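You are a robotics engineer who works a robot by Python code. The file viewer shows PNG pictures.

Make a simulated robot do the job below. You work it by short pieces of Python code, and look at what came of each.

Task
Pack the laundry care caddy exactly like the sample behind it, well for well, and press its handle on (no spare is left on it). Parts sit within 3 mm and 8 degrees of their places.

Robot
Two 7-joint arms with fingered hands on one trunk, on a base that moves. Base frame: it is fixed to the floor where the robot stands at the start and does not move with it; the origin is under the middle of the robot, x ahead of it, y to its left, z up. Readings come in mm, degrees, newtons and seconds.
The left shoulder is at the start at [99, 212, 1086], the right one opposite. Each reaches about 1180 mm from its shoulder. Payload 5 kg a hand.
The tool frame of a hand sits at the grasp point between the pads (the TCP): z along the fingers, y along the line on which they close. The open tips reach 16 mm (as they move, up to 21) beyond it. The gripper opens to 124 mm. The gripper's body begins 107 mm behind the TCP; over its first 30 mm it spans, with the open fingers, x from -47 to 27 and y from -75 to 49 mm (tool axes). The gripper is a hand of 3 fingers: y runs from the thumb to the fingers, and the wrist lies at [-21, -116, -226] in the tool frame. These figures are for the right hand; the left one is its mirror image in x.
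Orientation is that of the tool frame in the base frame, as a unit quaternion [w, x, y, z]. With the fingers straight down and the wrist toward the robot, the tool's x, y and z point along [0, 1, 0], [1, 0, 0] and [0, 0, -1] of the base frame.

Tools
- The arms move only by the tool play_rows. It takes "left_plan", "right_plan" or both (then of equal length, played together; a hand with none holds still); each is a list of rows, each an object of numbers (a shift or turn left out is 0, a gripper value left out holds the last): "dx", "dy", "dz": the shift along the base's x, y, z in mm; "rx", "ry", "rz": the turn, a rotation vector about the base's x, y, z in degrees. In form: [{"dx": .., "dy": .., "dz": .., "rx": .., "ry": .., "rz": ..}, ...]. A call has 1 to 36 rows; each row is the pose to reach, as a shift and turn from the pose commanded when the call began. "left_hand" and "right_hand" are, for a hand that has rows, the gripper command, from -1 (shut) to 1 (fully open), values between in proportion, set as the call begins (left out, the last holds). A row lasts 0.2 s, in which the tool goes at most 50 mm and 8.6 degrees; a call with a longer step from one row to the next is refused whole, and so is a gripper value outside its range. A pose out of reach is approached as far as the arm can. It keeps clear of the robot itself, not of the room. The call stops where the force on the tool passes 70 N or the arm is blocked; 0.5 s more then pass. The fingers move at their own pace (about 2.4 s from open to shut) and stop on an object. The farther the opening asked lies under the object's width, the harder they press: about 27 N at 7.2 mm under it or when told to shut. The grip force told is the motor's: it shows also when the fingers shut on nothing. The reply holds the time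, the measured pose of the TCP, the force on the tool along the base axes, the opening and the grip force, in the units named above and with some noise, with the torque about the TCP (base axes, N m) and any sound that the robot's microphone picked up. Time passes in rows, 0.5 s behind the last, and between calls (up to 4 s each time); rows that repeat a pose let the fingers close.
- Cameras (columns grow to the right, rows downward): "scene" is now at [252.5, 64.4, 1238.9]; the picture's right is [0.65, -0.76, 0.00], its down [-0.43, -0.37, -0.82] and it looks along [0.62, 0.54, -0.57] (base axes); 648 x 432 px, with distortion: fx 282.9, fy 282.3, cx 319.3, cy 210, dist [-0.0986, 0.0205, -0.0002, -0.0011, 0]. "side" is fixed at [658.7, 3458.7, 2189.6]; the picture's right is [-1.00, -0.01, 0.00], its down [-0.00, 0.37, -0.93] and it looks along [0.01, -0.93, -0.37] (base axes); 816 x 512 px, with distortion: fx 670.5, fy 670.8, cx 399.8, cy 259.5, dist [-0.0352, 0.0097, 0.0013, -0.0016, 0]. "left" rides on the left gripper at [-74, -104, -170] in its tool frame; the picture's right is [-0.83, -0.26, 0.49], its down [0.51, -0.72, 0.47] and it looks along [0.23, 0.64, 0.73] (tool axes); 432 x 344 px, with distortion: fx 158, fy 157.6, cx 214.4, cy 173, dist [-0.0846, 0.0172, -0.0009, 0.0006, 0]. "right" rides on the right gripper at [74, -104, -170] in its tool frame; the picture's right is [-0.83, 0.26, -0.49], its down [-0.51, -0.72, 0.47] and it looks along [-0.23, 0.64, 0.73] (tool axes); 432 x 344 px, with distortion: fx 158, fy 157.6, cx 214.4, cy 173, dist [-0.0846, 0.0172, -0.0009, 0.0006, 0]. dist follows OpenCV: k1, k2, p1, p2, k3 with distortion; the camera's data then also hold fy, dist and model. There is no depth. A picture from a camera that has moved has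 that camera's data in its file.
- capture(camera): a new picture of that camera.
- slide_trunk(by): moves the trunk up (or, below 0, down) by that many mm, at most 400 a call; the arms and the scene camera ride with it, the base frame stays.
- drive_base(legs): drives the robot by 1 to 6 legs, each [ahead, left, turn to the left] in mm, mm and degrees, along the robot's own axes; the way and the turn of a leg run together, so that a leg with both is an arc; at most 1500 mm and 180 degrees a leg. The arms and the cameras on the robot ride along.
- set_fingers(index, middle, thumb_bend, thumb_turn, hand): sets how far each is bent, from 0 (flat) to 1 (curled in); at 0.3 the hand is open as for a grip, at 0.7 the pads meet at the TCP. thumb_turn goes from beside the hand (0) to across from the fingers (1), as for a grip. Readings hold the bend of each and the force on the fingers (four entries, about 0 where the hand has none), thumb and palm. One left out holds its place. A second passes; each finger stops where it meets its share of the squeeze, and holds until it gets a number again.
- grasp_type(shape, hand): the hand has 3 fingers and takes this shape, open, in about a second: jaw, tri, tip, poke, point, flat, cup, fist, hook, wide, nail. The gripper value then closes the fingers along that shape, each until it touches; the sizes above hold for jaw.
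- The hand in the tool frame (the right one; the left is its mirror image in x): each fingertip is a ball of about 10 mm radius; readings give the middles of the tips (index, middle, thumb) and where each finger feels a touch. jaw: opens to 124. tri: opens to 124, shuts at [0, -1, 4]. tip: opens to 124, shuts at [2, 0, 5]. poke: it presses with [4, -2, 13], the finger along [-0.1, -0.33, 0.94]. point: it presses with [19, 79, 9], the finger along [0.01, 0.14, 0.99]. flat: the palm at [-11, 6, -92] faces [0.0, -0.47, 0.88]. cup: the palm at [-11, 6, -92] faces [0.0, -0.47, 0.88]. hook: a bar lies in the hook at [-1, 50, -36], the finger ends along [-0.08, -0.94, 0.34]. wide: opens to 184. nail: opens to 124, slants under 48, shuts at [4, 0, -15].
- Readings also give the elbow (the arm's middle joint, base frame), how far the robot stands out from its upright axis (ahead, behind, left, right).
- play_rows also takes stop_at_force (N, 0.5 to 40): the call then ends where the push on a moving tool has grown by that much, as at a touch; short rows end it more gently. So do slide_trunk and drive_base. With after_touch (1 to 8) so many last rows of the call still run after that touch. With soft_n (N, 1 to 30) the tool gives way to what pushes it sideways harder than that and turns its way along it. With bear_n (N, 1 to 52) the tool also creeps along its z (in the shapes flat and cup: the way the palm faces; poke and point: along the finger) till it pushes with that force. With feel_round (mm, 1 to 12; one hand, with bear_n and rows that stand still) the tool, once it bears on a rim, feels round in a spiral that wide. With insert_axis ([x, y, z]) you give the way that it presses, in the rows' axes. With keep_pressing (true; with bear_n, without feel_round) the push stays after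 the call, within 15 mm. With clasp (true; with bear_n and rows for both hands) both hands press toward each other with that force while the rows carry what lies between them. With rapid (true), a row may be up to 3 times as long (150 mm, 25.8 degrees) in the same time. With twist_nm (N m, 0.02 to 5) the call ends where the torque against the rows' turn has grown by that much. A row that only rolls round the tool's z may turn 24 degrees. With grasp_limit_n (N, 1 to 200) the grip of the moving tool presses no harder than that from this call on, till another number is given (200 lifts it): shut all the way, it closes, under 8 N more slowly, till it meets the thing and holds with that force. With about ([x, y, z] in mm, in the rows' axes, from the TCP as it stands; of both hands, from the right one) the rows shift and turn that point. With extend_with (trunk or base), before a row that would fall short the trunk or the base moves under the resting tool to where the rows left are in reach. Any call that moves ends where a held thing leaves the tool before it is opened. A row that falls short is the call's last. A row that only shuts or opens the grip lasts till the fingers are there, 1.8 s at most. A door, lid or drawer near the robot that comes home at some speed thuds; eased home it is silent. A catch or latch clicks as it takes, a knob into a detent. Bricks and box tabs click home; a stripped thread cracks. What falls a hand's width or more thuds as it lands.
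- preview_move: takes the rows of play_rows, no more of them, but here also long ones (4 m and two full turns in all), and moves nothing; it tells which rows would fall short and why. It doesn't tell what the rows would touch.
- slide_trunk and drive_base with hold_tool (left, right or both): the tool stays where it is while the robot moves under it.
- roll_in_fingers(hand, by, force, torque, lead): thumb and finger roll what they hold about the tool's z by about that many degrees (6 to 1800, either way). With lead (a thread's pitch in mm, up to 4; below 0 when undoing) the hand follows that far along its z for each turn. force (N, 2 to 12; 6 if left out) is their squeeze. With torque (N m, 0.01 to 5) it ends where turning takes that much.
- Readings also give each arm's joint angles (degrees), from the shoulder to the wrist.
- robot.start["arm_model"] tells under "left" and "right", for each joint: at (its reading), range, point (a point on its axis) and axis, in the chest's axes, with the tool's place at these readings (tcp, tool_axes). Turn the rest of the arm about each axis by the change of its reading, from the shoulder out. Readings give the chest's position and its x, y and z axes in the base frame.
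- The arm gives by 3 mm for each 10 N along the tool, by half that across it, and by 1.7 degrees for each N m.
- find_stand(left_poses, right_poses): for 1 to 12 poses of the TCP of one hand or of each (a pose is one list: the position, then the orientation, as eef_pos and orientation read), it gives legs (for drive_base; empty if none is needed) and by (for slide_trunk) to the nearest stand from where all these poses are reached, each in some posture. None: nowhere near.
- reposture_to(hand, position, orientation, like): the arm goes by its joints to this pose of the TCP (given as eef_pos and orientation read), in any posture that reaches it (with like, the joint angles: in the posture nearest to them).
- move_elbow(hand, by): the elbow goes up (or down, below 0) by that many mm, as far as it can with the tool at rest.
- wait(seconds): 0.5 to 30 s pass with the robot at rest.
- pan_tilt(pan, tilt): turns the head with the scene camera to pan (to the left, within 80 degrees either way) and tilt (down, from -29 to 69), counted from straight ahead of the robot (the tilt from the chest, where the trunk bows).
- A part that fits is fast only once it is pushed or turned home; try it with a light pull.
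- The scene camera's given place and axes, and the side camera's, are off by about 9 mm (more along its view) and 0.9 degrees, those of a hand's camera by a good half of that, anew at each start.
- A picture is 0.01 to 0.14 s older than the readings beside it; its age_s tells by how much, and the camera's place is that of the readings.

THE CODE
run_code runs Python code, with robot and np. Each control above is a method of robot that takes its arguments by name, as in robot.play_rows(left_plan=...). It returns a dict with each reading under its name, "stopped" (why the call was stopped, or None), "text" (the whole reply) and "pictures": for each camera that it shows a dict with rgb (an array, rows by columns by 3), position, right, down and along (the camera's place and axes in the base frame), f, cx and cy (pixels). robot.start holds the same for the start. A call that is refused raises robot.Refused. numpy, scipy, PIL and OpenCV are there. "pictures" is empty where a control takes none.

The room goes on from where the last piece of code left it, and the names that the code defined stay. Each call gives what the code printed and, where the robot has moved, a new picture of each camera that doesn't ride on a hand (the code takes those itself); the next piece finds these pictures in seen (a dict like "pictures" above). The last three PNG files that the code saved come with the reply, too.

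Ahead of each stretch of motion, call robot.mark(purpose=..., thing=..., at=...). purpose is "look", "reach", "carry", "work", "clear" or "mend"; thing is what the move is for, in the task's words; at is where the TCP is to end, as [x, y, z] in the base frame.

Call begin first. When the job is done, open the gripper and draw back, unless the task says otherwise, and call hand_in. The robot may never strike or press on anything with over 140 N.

Request:
begin()

```text
The code runs in /workdir/runs/start0.
t: 0.0
left_eef_pos: [556.1, 574.1, 1065.7]
left_orientation: [-0.001, 0.707, 0.707, 0.0]
left_force: [-0.5, 0.1, 0.5]
left_torque: [0.0, 0.02, 0.01]
left_opening: 123.6
left_gripper_force: 0.0
left_shape: jaw
left_bend: [0.3, 0.3, 0.3, 0.97]
left_finger forces: [0.0, 0.1, 0.0, 0.1, 0.1, 0.0]
left_fingertips: [[-9.1, 71.1, 3.8], [16.4, 71.1, 4.9], [0.6, -71.5, 2.0]]
left_joint angles: [38.4, 74.9, 39.3, 115.4, 80.3, -98.4, 15.6]
left_elbow: [132.7, 682.6, 983.3]
right_eef_pos: [736.6, 94.9, 1060.6]
right_orientation: [0.0, 0.707, 0.707, 0.0]
right_force: [-0.4, -0.1, 0.4]
right_torque: [0.03, 0.0, 0.02]
right_opening: 123.6
right_gripper_force: 0.1
right_shape: jaw
right_bend: [0.3, 0.3, 0.3, 0.97]
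right_finger forces: [0.0, 0.0, 0.1, 0.1, 0.1, 0.1]
right_fingertips: [[9.0, 70.9, 3.9], [-15.6, 72.2, 5.2], [0.5, -72.5, 2.2]]
right_joint angles: [118.0, 13.2, -55.1, 103.5, 47.8, -115.2, 66.4]
right_elbow: [570.1, -291.8, 1043.5]
trunk travel left (down, up): [-275.0, 288.0]
robot x, y, heading: [0.5, -1.7, 0.2]
stands out: [832.0, 297.0, 760.0, 374.0]
chest position: [83.0, -0.9, 1098.5]
chest axes: [[0.8074, 0.0, -0.59], [0.0, 1.0, 0.0], [0.59, 0.0, 0.8074]]
head pan, tilt: [40.8, 35.0]
at 0 s; pictures: scene, side
```

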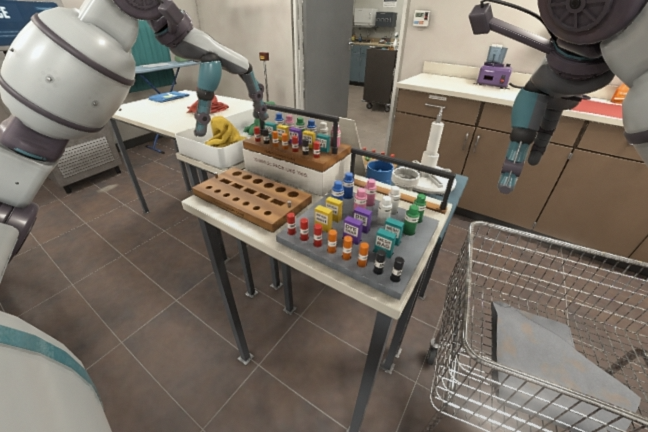

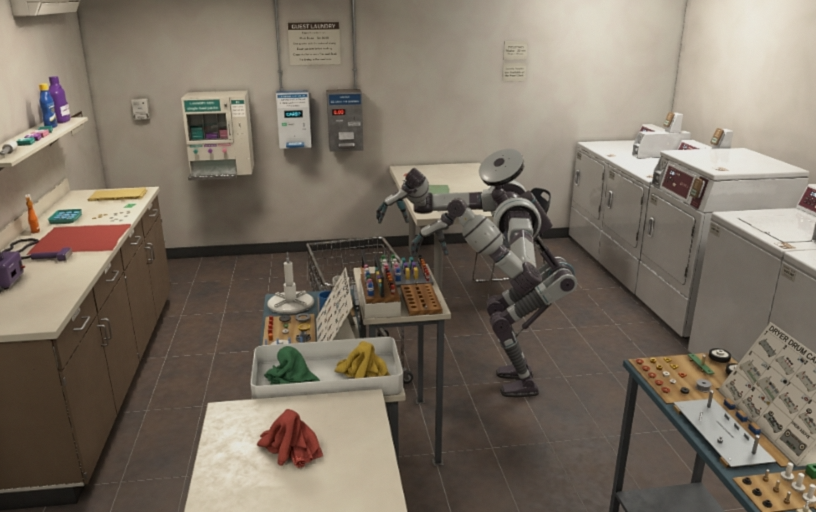

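```python
import numpy as np, cv2, json
from PIL import Image
print(robot.start.keys())
print(robot.start['arm_model'])
print({k:(v if k!='rgb' else v.shape) for k,v in robot.start['pictures']['scene'].items()})
def save(name, rgb, scale=1, box=None):
    im=rgb
    if box is not None:
        x0,y0,x1,y1=box; im=im[y0:y1,x0:x1]
    if scale!=1:
        im=cv2.resize(im,None,fx=scale,fy=scale,interpolation=cv2.INTER_CUBIC)
    Image.fromarray(im).save(name)
P={}
for c in ['scene','left','right']:
    r=robot.capture(camera=c)
    P[c]=r['pictures'][c]
    print(c,{k:(v if k!='rgb' else v.shape) for k,v in P[c].items()})
save('scene.png',P['scene']['rgb'],4,(170,80,480,330))
save('left.png',P['left']['rgb'],3)
save('right.png',P['right']['rgb'],3)
```

```text
dict_keys(['stopped', 'text', 't', 'left_eef_pos', 'left_orientation', 'left_force', 'left_torque', 'left_opening', 'left_gripper_force', 'left_shape', 'left_bend', 'left_finger forces', 'left_fingertips', 'left_joint angles', 'left_elbow', 'right_eef_pos', 'right_orientation', 'right_force', 'right_torque', 'right_opening', 'right_gripper_force', 'right_shape', 'right_bend', 'right_finger forces', 'right_fingertips', 'right_joint angles', 'right_elbow', 'trunk travel left (down, up)', 'robot x, y, heading', 'stands out', 'chest position', 'chest axes', 'head pan, tilt', 'pictures', 'arm_model'])
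{'left': {'at': [38.38, 74.93, 39.26, 115.39, 80.28, -98.38, 15.56], 'range': [[-66.0, 170.0], [-23.0, 147.0], [-147.0, 147.0], [2.0, 144.0], [-164.0, 164.0], [-115.0, 115.0], [-172.0, 172.0]], 'point': [[20.0, 127.9, 0.0], [20.0, 211.7, 0.0], [43.2, 350.3, -29.3], [105.4, 679.6, -63.1], [133.4, 675.9, 80.0], [174.4, 596.3, 366.6], [227.0, 596.3, 350.7]], 'axis': [[0.0, -1.0, 0.0], [0.7839, 0.0, 0.6208], [-0.1614, -0.9656, 0.2038], [0.9603, -0.2013, -0.1933], [-0.1365, 0.2654, -0.9544], [-0.0778, -0.9634, -0.2567], [-0.9571, 0.0001, 0.2896]], 'slides': [False, False, False, False, False, False, False], 'tcp': [400.9, 574.9, 252.9], 'tool_axes': [[0.0001, 1.0, 0.0], [0.8073, -0.0001, 0.5901], [0.5901, 0.0, -0.8073]]}, 'right': {'at': [118.02, 13.15, -55.08, 103.51, 47.82, -115.16, 66.43], 'range': [[-66.0, 170.0], [-23.0, 147.0], [-147.0, 147.0], [2.0, 144.0], [-164.0, 164.0], [-115.0, 115.0], [-172.0, 172.0]], 'point': [[20.0, -128.0, 0.0], [20.0, -211.7, 0.0], [143.4, -244.4, 65.6], [427.5, -291.9, 240.1], [413.9, -176.0, 327.5], [323.2, 73.1, 468.5], [375.8, 73.1, 452.6]], 'axis': [[0.0, -1.0, 0.0], [0.4698, 0.0, -0.8828], [0.8596, -0.2276, 0.4574], [-0.5002, -0.5575, 0.6626], [-0.3022, 0.8295, 0.4697], [0.2655, -0.4, 0.8772], [0.9571, 0.0001, -0.2896]], 'slides': [False, False, False, False, False, False, False], 'tcp': [549.7, 94.5, 354.8], 'tool_axes': [[0.0, 1.0, 0.0003], [0.8073, -0.0002, 0.5901], [0.5901, 0.0002, -0.8073]]}}
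{'position': array([ 252.5,   64.4, 1238.9]), 'right': array([ 0.6529, -0.7574,  0.    ]), 'down': array([-0.434 , -0.3742, -0.8195]), 'along': array([ 0.6207,  0.5351, -0.5731]), 'f': 282.9, 'cx': 319.3, 'cy': 210.0, 'fy': 282.3, 'dist': array([-0.0986,  0.0205, -0.0002, -0.0011,  0.    ]), 'model': 'radial', 'age_s': 0.099, 'rgb': (432, 648, 3)}
scene {'position': array([ 252.5,   64.4, 1238.9]), 'right': array([ 0.6529, -0.7574,  0.    ]), 'down': array([-0.434 , -0.3742, -0.8195]), 'along': array([ 0.6207,  0.5351, -0.5731]), 'f': 282.9, 'cx': 319.3, 'cy': 210.0, 'fy': 282.3, 'dist': array([-0.0986,  0.0205, -0.0002, -0.0011,  0.    ]), 'model': 'radial', 'age_s': 0.099, 'rgb': (432, 648, 3)}
left {'position': array([ 452.2,  502.1, 1234.8]), 'right': array([-0.2619, -0.8305, -0.4916]), 'down': array([-0.7221,  0.5065, -0.4712]), 'along': array([ 0.6403,  0.2316, -0.7324]), 'f': 158.0, 'cx': 214.4, 'cy': 173.0, 'fy': 157.6, 'dist': array([-0.0846,  0.0172, -0.0009,  0.0006,  0.    ]), 'model': 'radial', 'age_s': 0.102, 'rgb': (344, 432, 3)}
right {'position': array([ 632.3,  167.9, 1231. ]), 'right': array([ 0.2617, -0.8302,  0.4922]), 'down': array([-0.7226, -0.5067, -0.4702]), 'along': array([ 0.6399, -0.2326, -0.7324]), 'f': 158.0, 'cx': 214.4, 'cy': 173.0, 'fy': 157.6, 'dist': array([-0.0846,  0.0172, -0.0009,  0.0006,  0.    ]), 'model': 'radial', 'age_s': 0.099, 'rgb': (344, 432, 3)}
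at 0 s; pictures: scene.png, left.png, right.png
```

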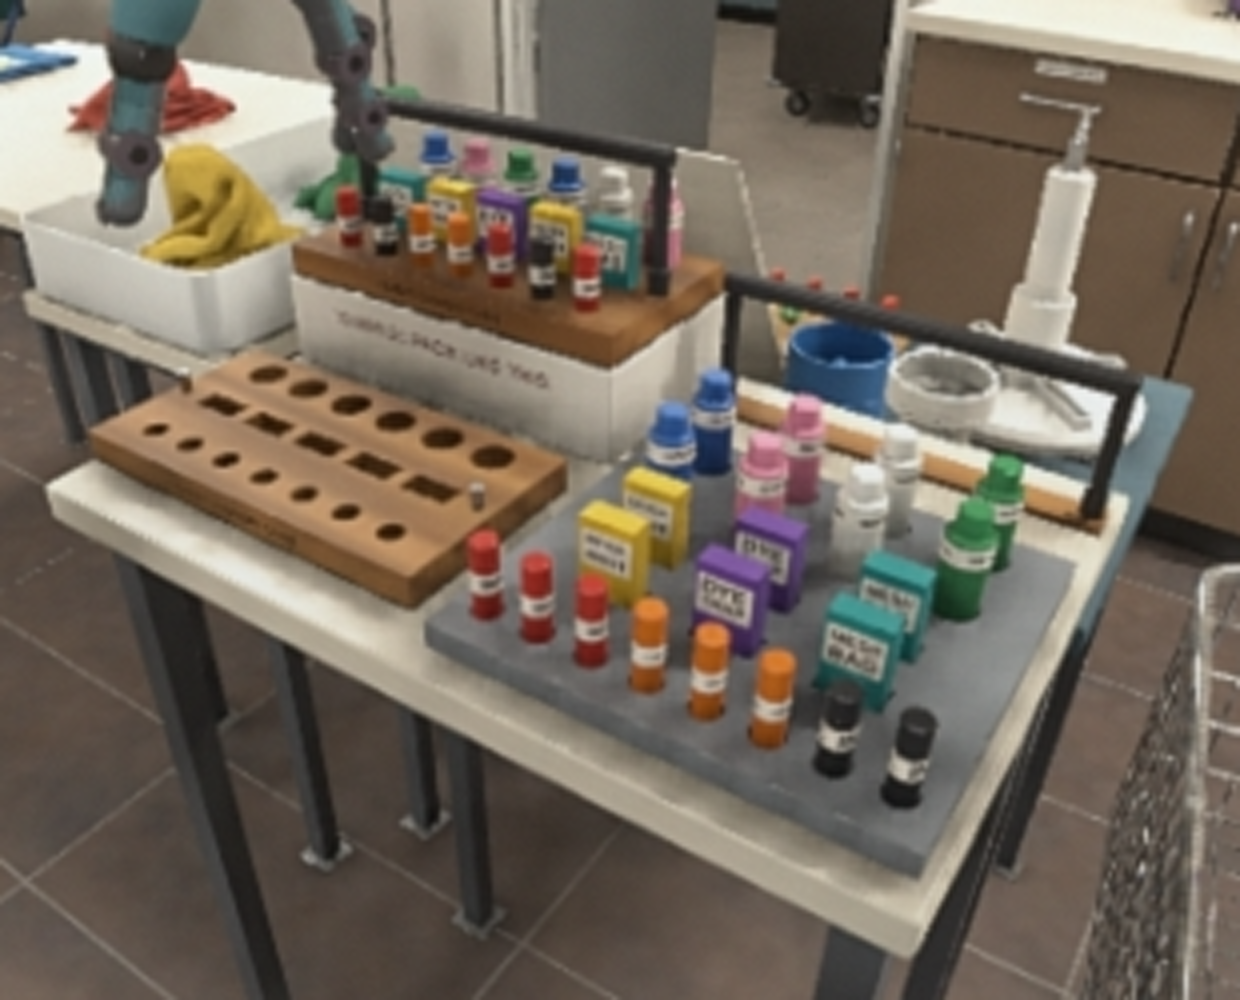

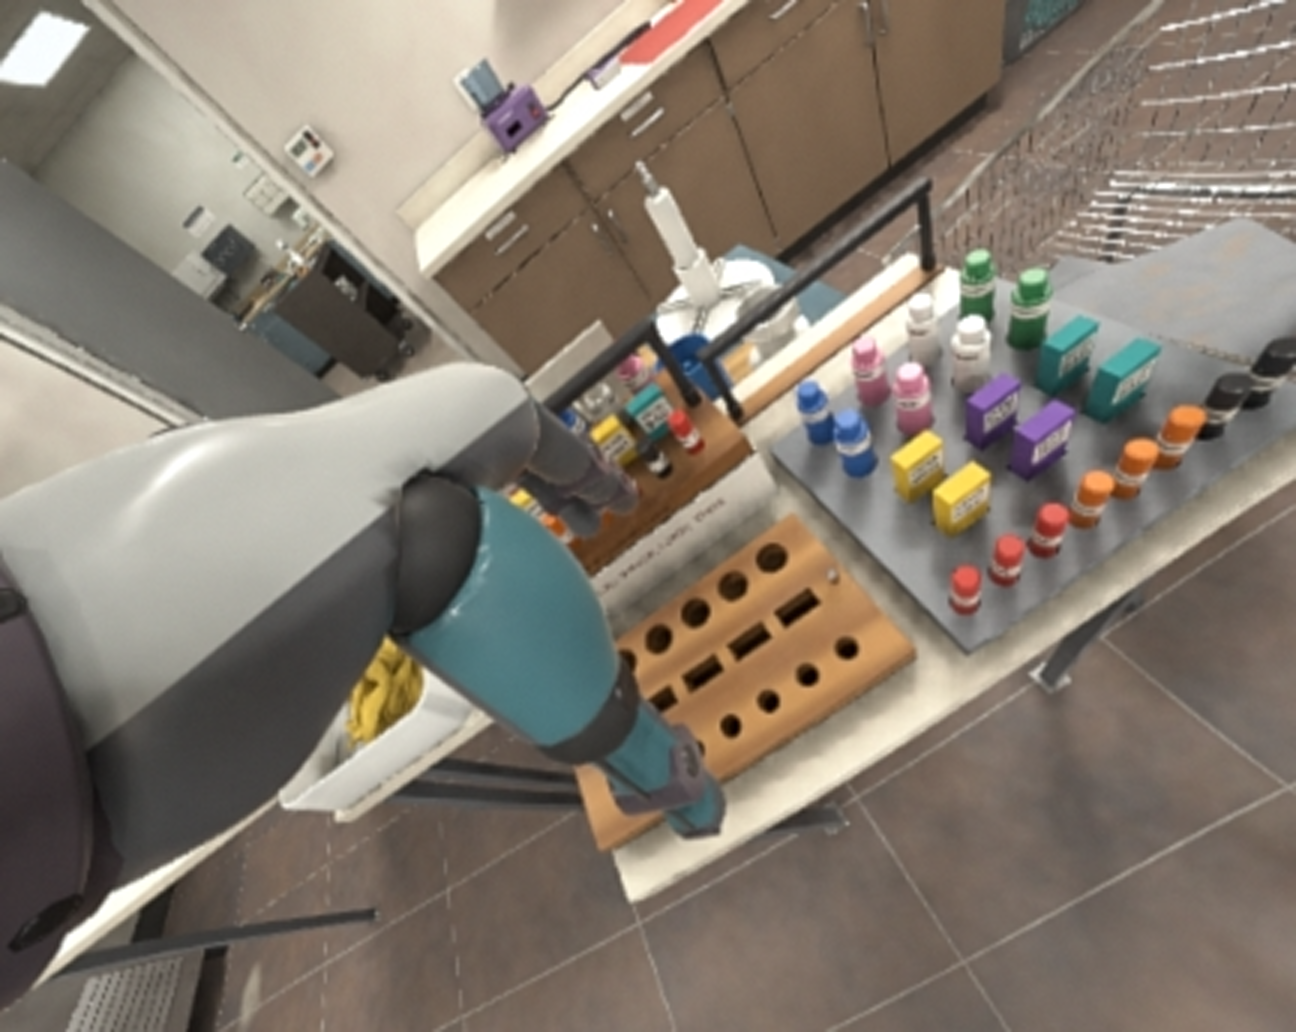

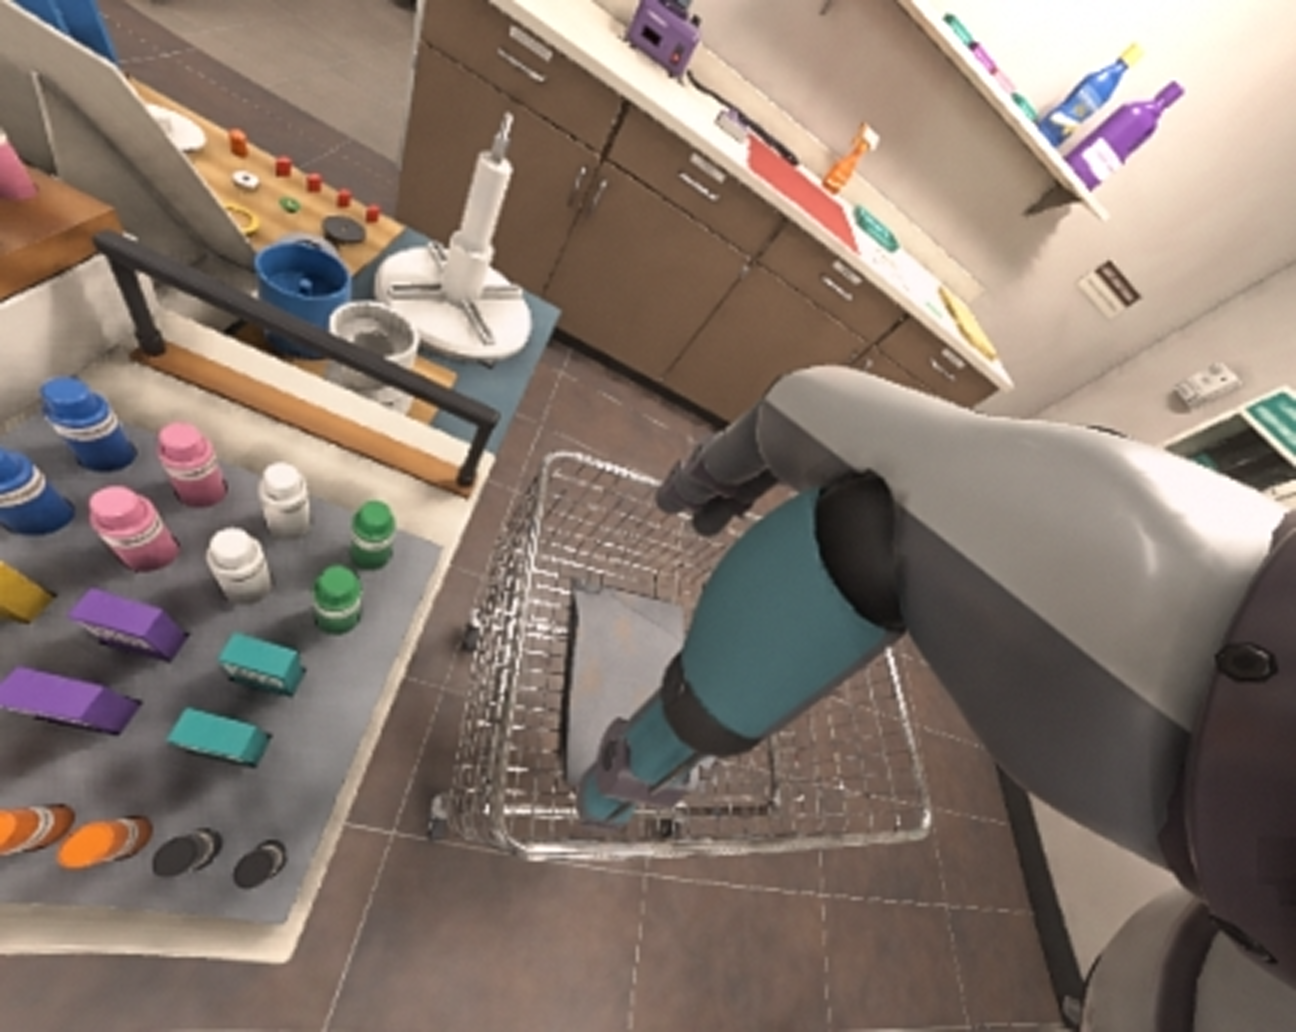

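```python
def cap(c,n=6):
    ims=[];ps=[]
    for i in range(n):
        r=robot.capture(camera=c); p=r['pictures'][c]; ims.append(p['rgb'].astype(np.float32)); ps.append(p)
    p=dict(ps[-1]); p['rgb']=np.clip(np.mean(ims,0)+.5,0,255).astype(np.uint8); p['flt']=np.mean(ims,0)
    for k in ['position','right','down','along']:
        p[k]=np.mean([q[k] for q in ps],0)
    p['reading']={k:v for k,v in r.items() if k!='pictures'}
    p['cam']=c
    return p
def Rof(p):
    R=np.array([p['right'],p['down'],p['along']],float)
    u,s,vt=np.linalg.svd(R); return u@vt
def Kof(p): return np.array([[p['f'],0,p['cx']],[0,p['fy'],p['cy']],[0,0,1.]])
def proj(p,X):
    X=np.atleast_2d(np.array(X,float))
    Y=(X-p['position'])@Rof(p).T
    x=Y[:,0]/Y[:,2]; y=Y[:,1]/Y[:,2]
    k1,k2,p1,p2,k3=p['dist']; r2=x*x+y*y
    f=1+k1*r2+k2*r2*r2+k3*r2**3
    xd=x*f+2*p1*x*y+p2*(r2+2*x*x); yd=y*f+p1*(r2+2*y*y)+2*p2*x*y
    return np.stack([p['f']*xd+p['cx'],p['fy']*yd+p['cy']],1)
def ray(p,uv):
    uv=np.atleast_2d(np.array(uv,float))
    n=cv2.undistortPointsIter(uv.reshape(-1,1,2),Kof(p),np.array(p['dist'],float),None,None,(cv2.TERM_CRITERIA_COUNT|cv2.TERM_CRITERIA_EPS,100,1e-10)).reshape(-1,2)
    d=np.c_[n,np.ones(len(n))]@Rof(p)
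    return d/np.linalg.norm(d,axis=1,keepdims=True)
def onz(p,uv,z):
    d=ray(p,uv); t=(z-p['position'][2])/d[:,2]
    return p['position']+d*t[:,None]
def tri(obs):
    A=np.zeros((3,3));b=np.zeros(3)
    for p,uv in obs:
        d=ray(p,uv)[0]; M=np.eye(3)-np.outer(d,d); A+=M; b+=M@p['position']
    X=np.linalg.solve(A,b)
    return X,[np.round(proj(p,X)[0]-uv,1) for p,uv in obs]
def zoom(name,p,box,s,grid=10,pts=None,gamma=1.0):
    x0,y0,x1,y1=box
    im=p['rgb'][y0:y1,x0:x1]
    if gamma!=1: im=(255*(im/255.)**gamma).astype(np.uint8)
    im=cv2.resize(im,None,fx=s,fy=s,interpolation=cv2.INTER_LANCZOS4).copy()
    if grid:
        for x in range((x0//grid+1)*grid,x1,grid):
            X=int((x-x0+.5)*s); cv2.line(im,(X,0),(X,8),(255,255,0),1); cv2.putText(im,str(x),(X-12,20),0,0.4,(255,255,0),1)
        for y in range((y0//grid+1)*grid,y1,grid):
            Y=int((y-y0+.5)*s); cv2.line(im,(0,Y),(8,Y),(255,255,0),1); cv2.putText(im,str(y),(10,Y+4),0,0.4,(255,255,0),1)
    if pts is not None:
        for u,v in pts:
            cv2.circle(im,(int(round((u-x0+.5)*s-.5)),int(round((v-y0+.5)*s-.5))),1,(0,255,255),-1)
    Image.fromarray(im).save(name)
S0=cap('scene',10);L0=cap('left',10);R0=cap('right',10);D0=cap('side',10)
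zoom('a.png',S0,(235,95,365,200),10)
zoom('b.png',S0,(180,155,325,240),9)
zoom('c.png',D0,(340,245,460,335),10)
```

```text
at 0 s; pictures: a.png, b.png, c.png
```

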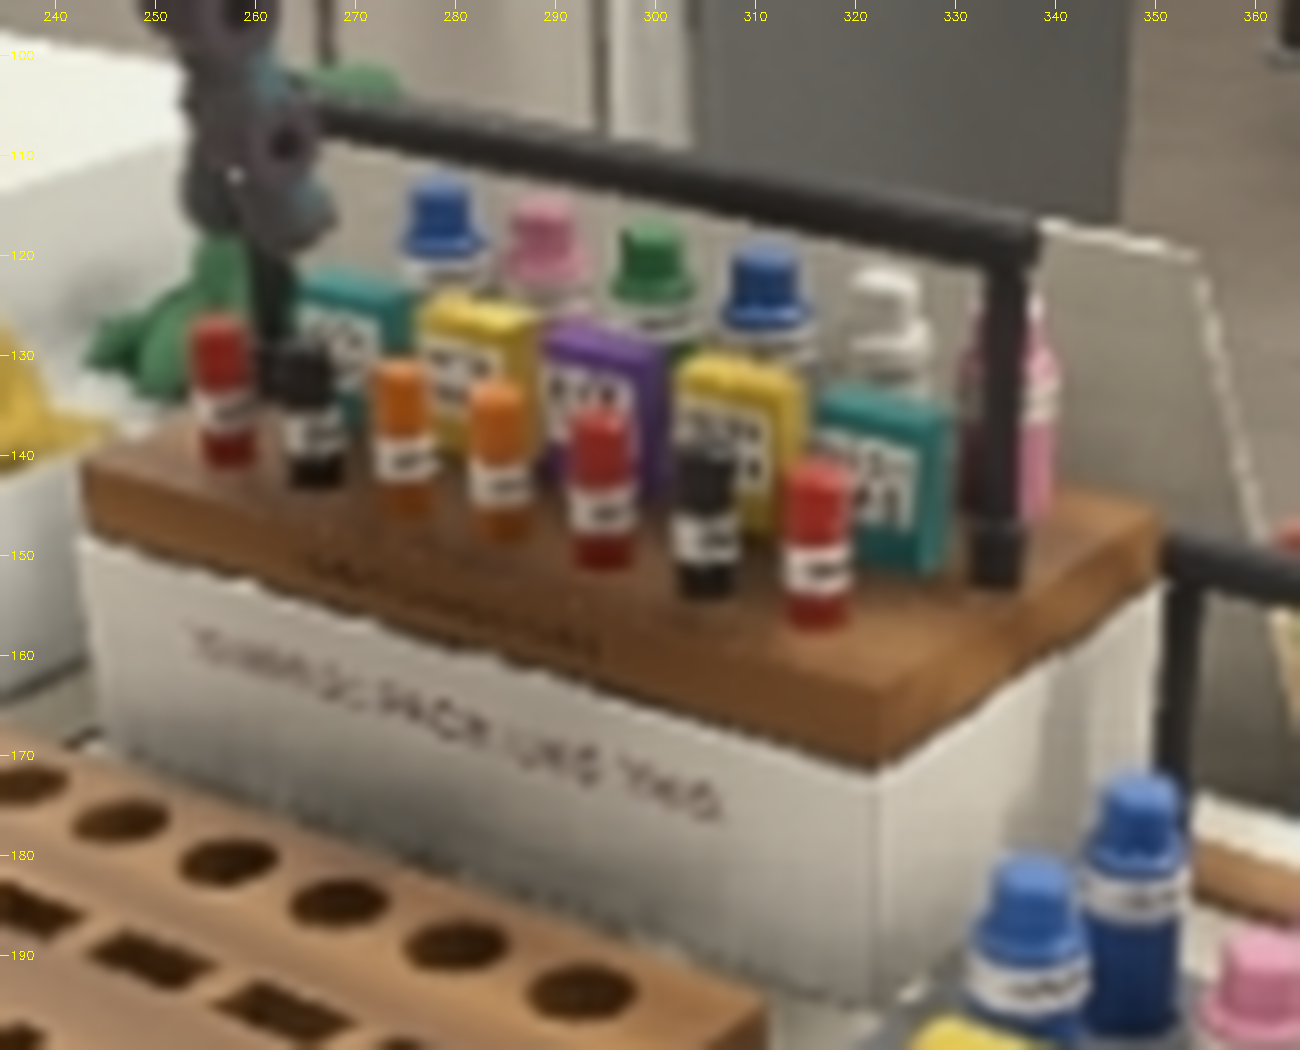

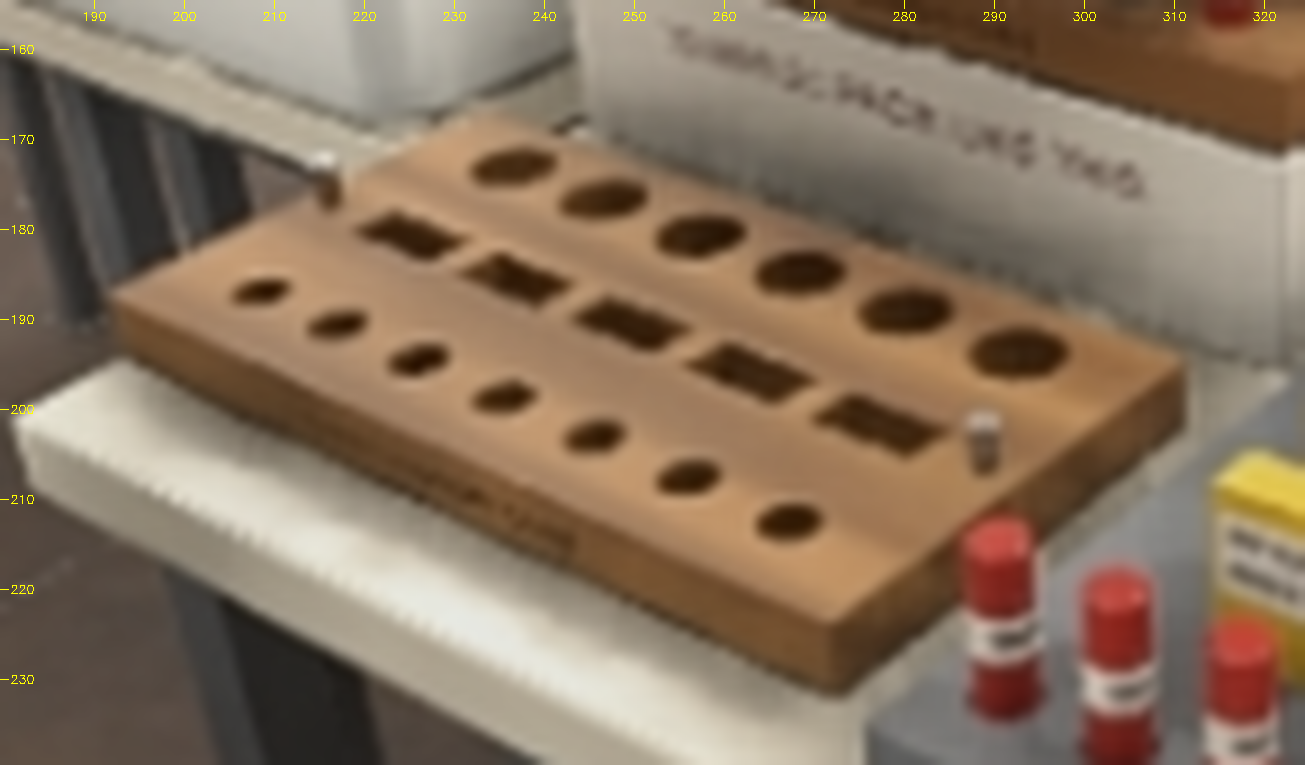

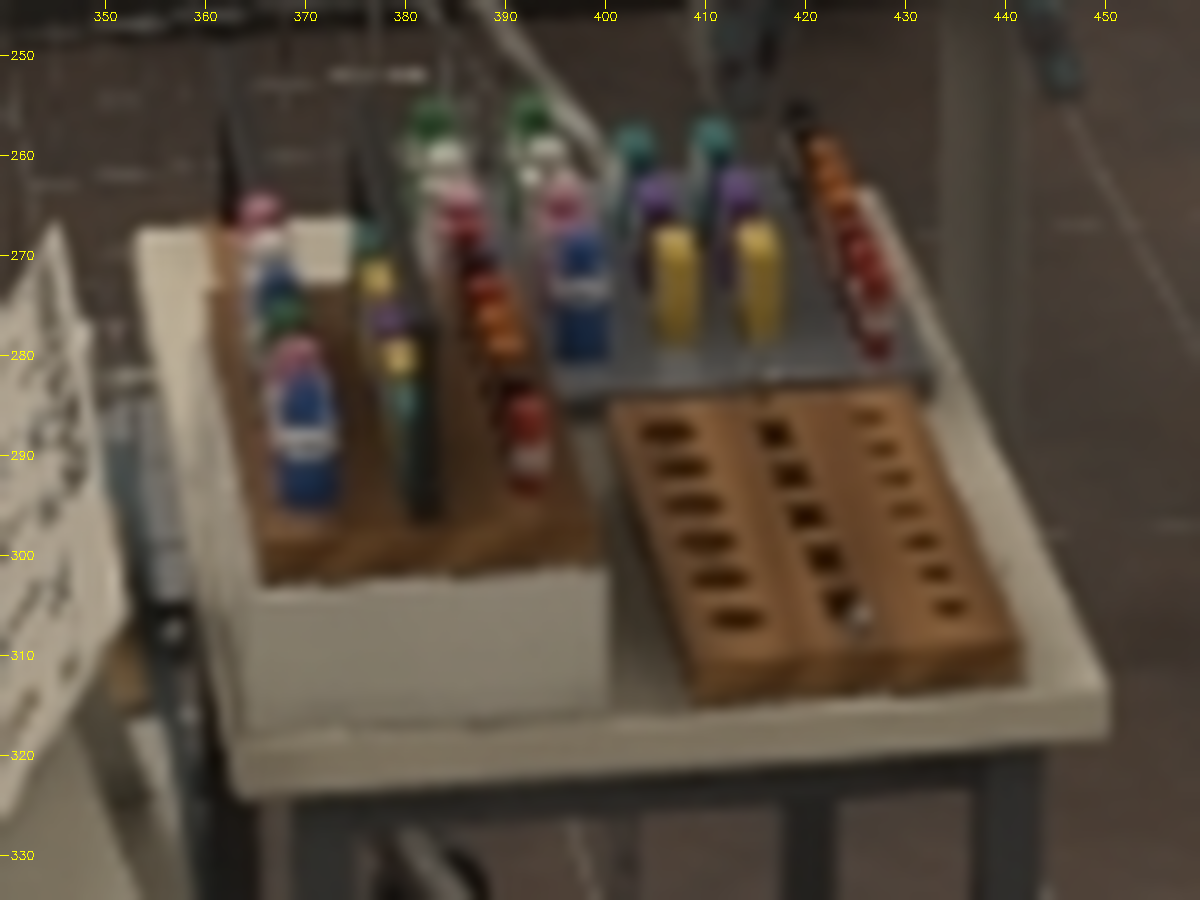

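```python
zoom('a.png',S0,(270,140,465,305),7)
zoom('b.png',L0,(185,160,315,290),10)
zoom('c.png',L0,(250,50,432,225),7)
```

```text
at 0 s; pictures: a.png, b.png, c.png
```

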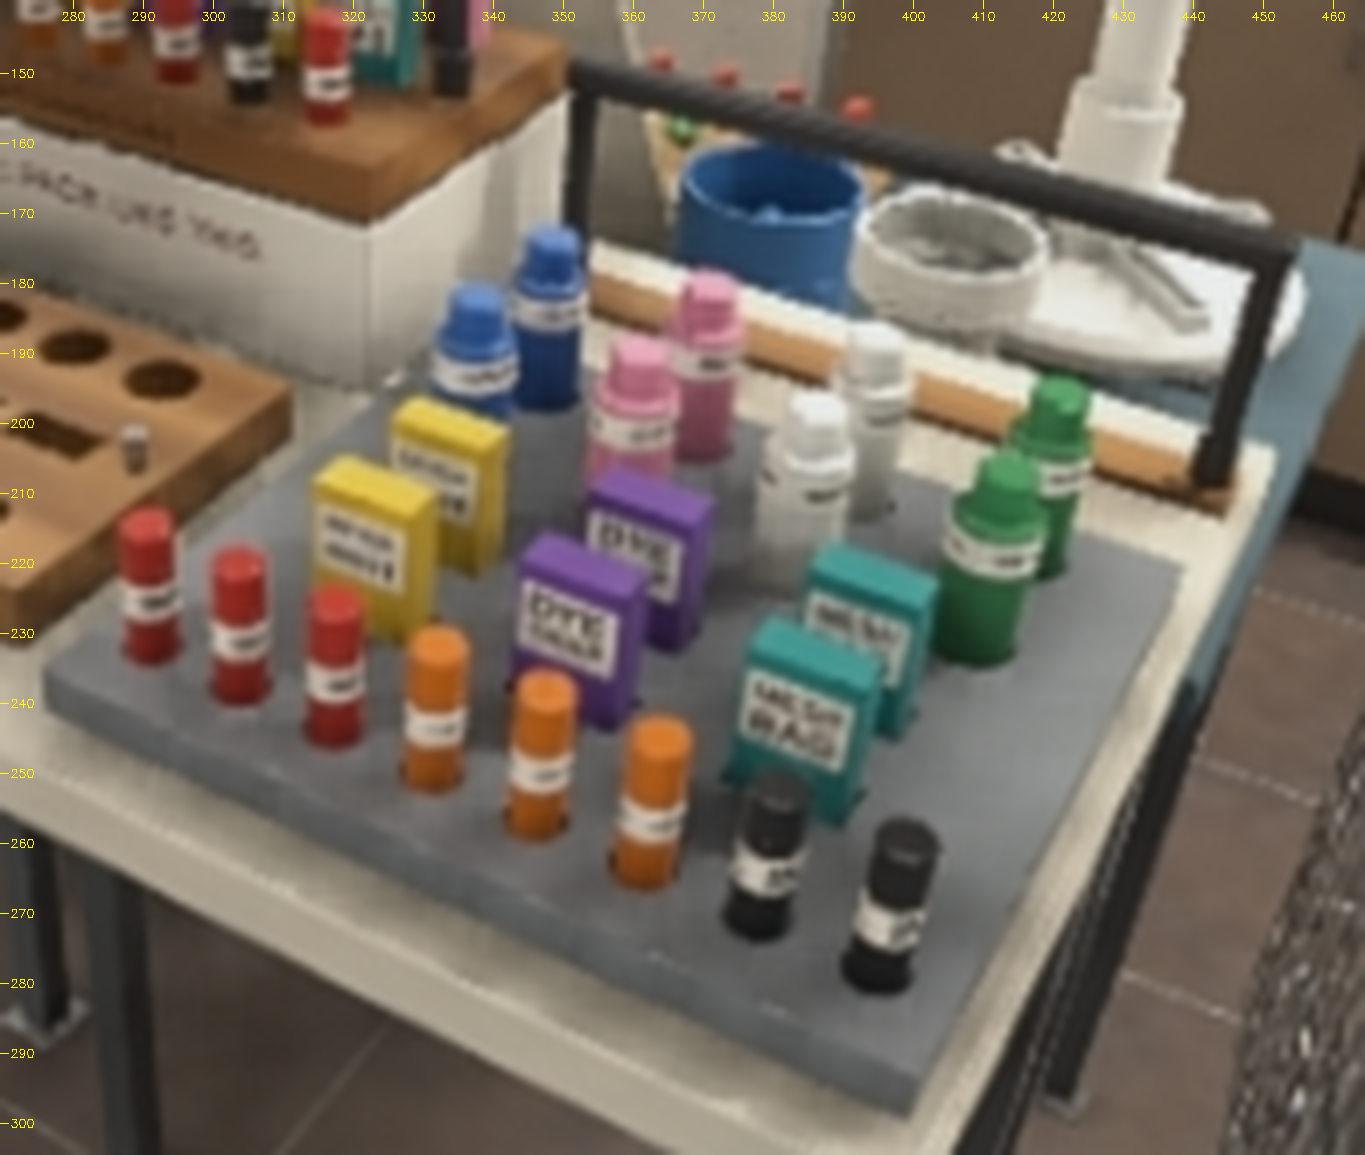

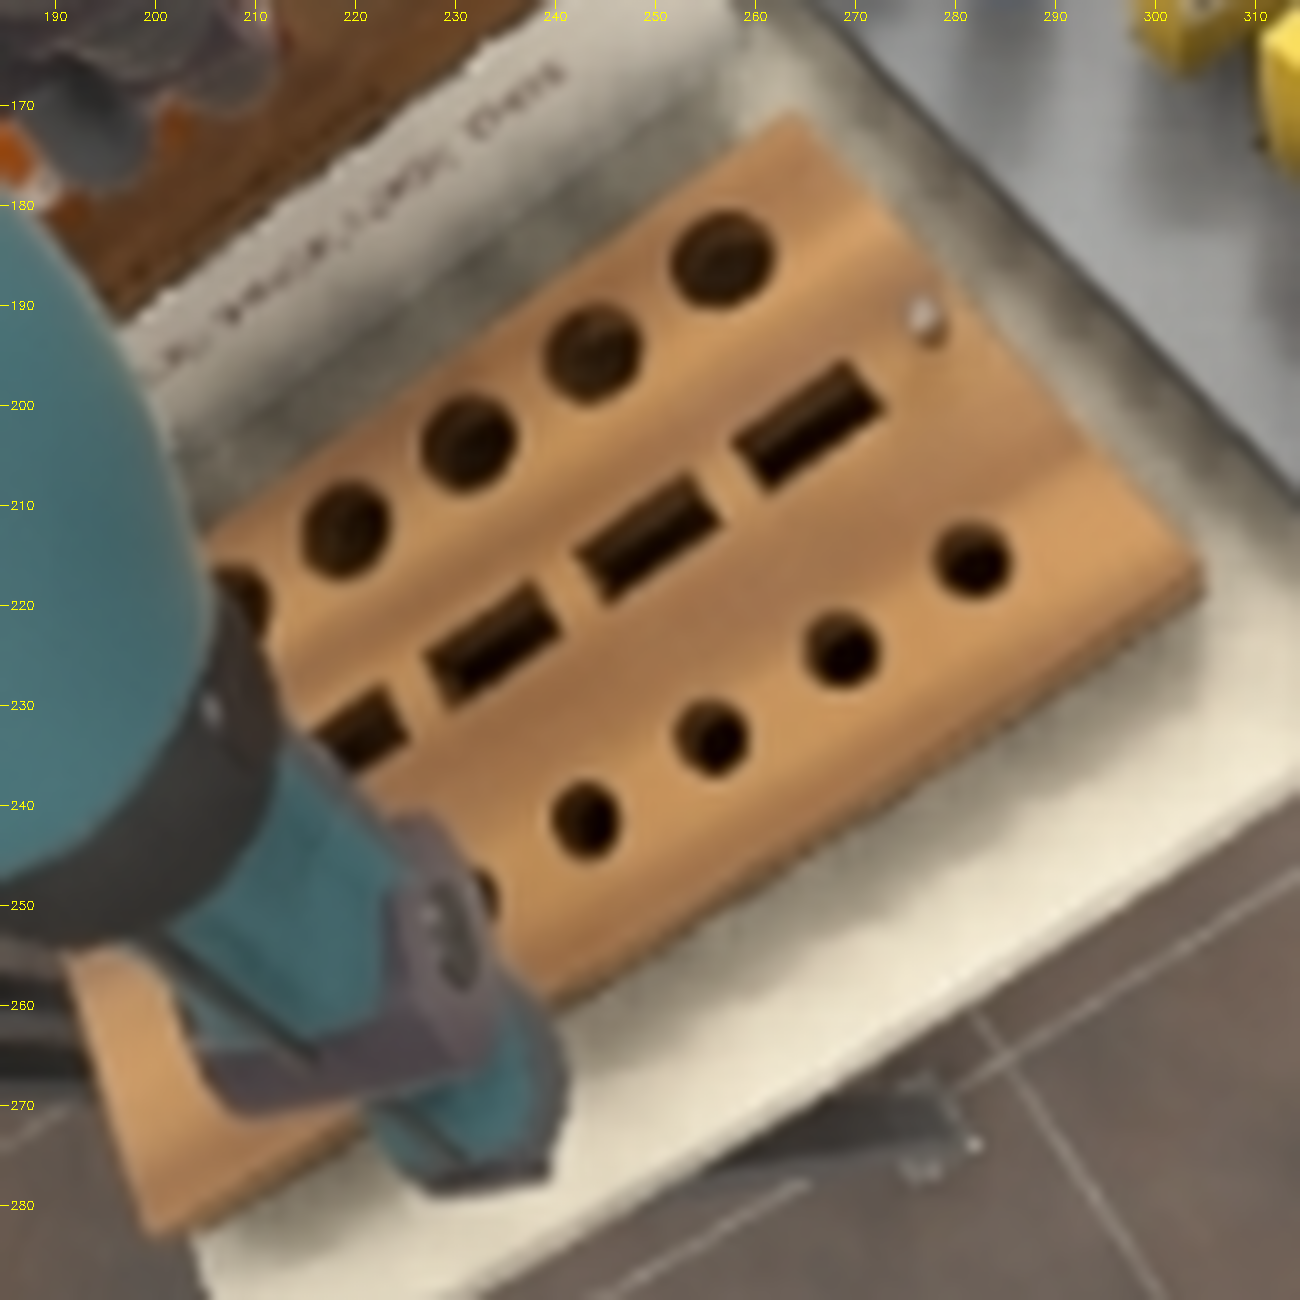

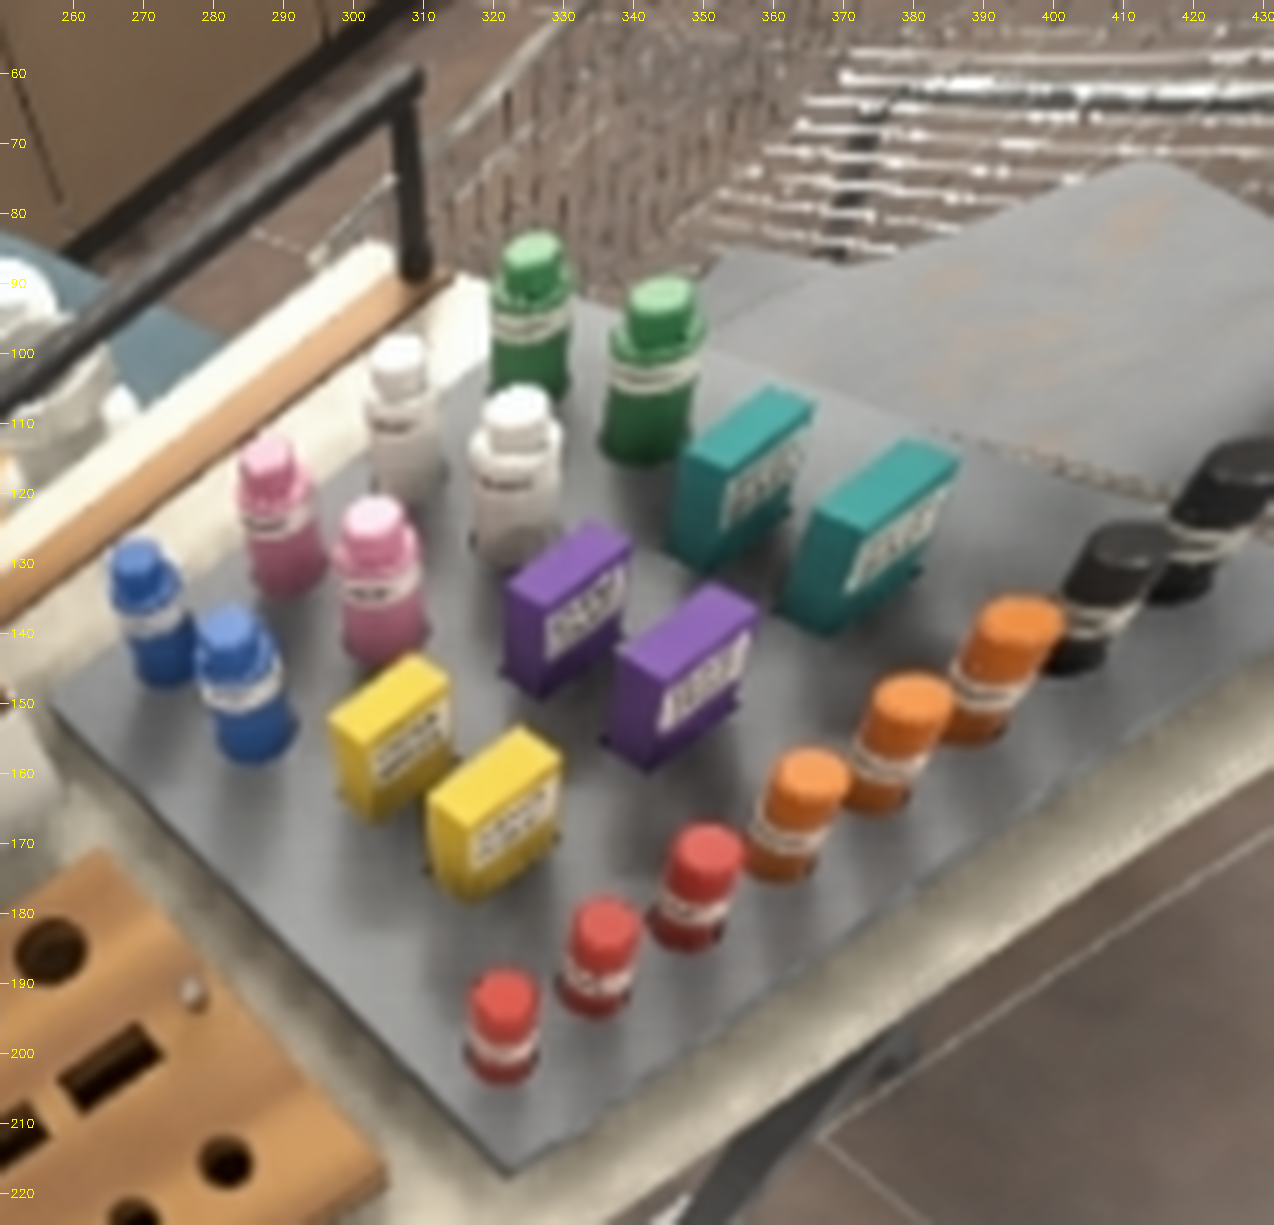

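```python
zoom('a.png',R0,(0,65,175,220),7)
zoom('b.png',R0,(0,175,160,330),7)
```

```text
at 0 s; pictures: a.png, b.png
```

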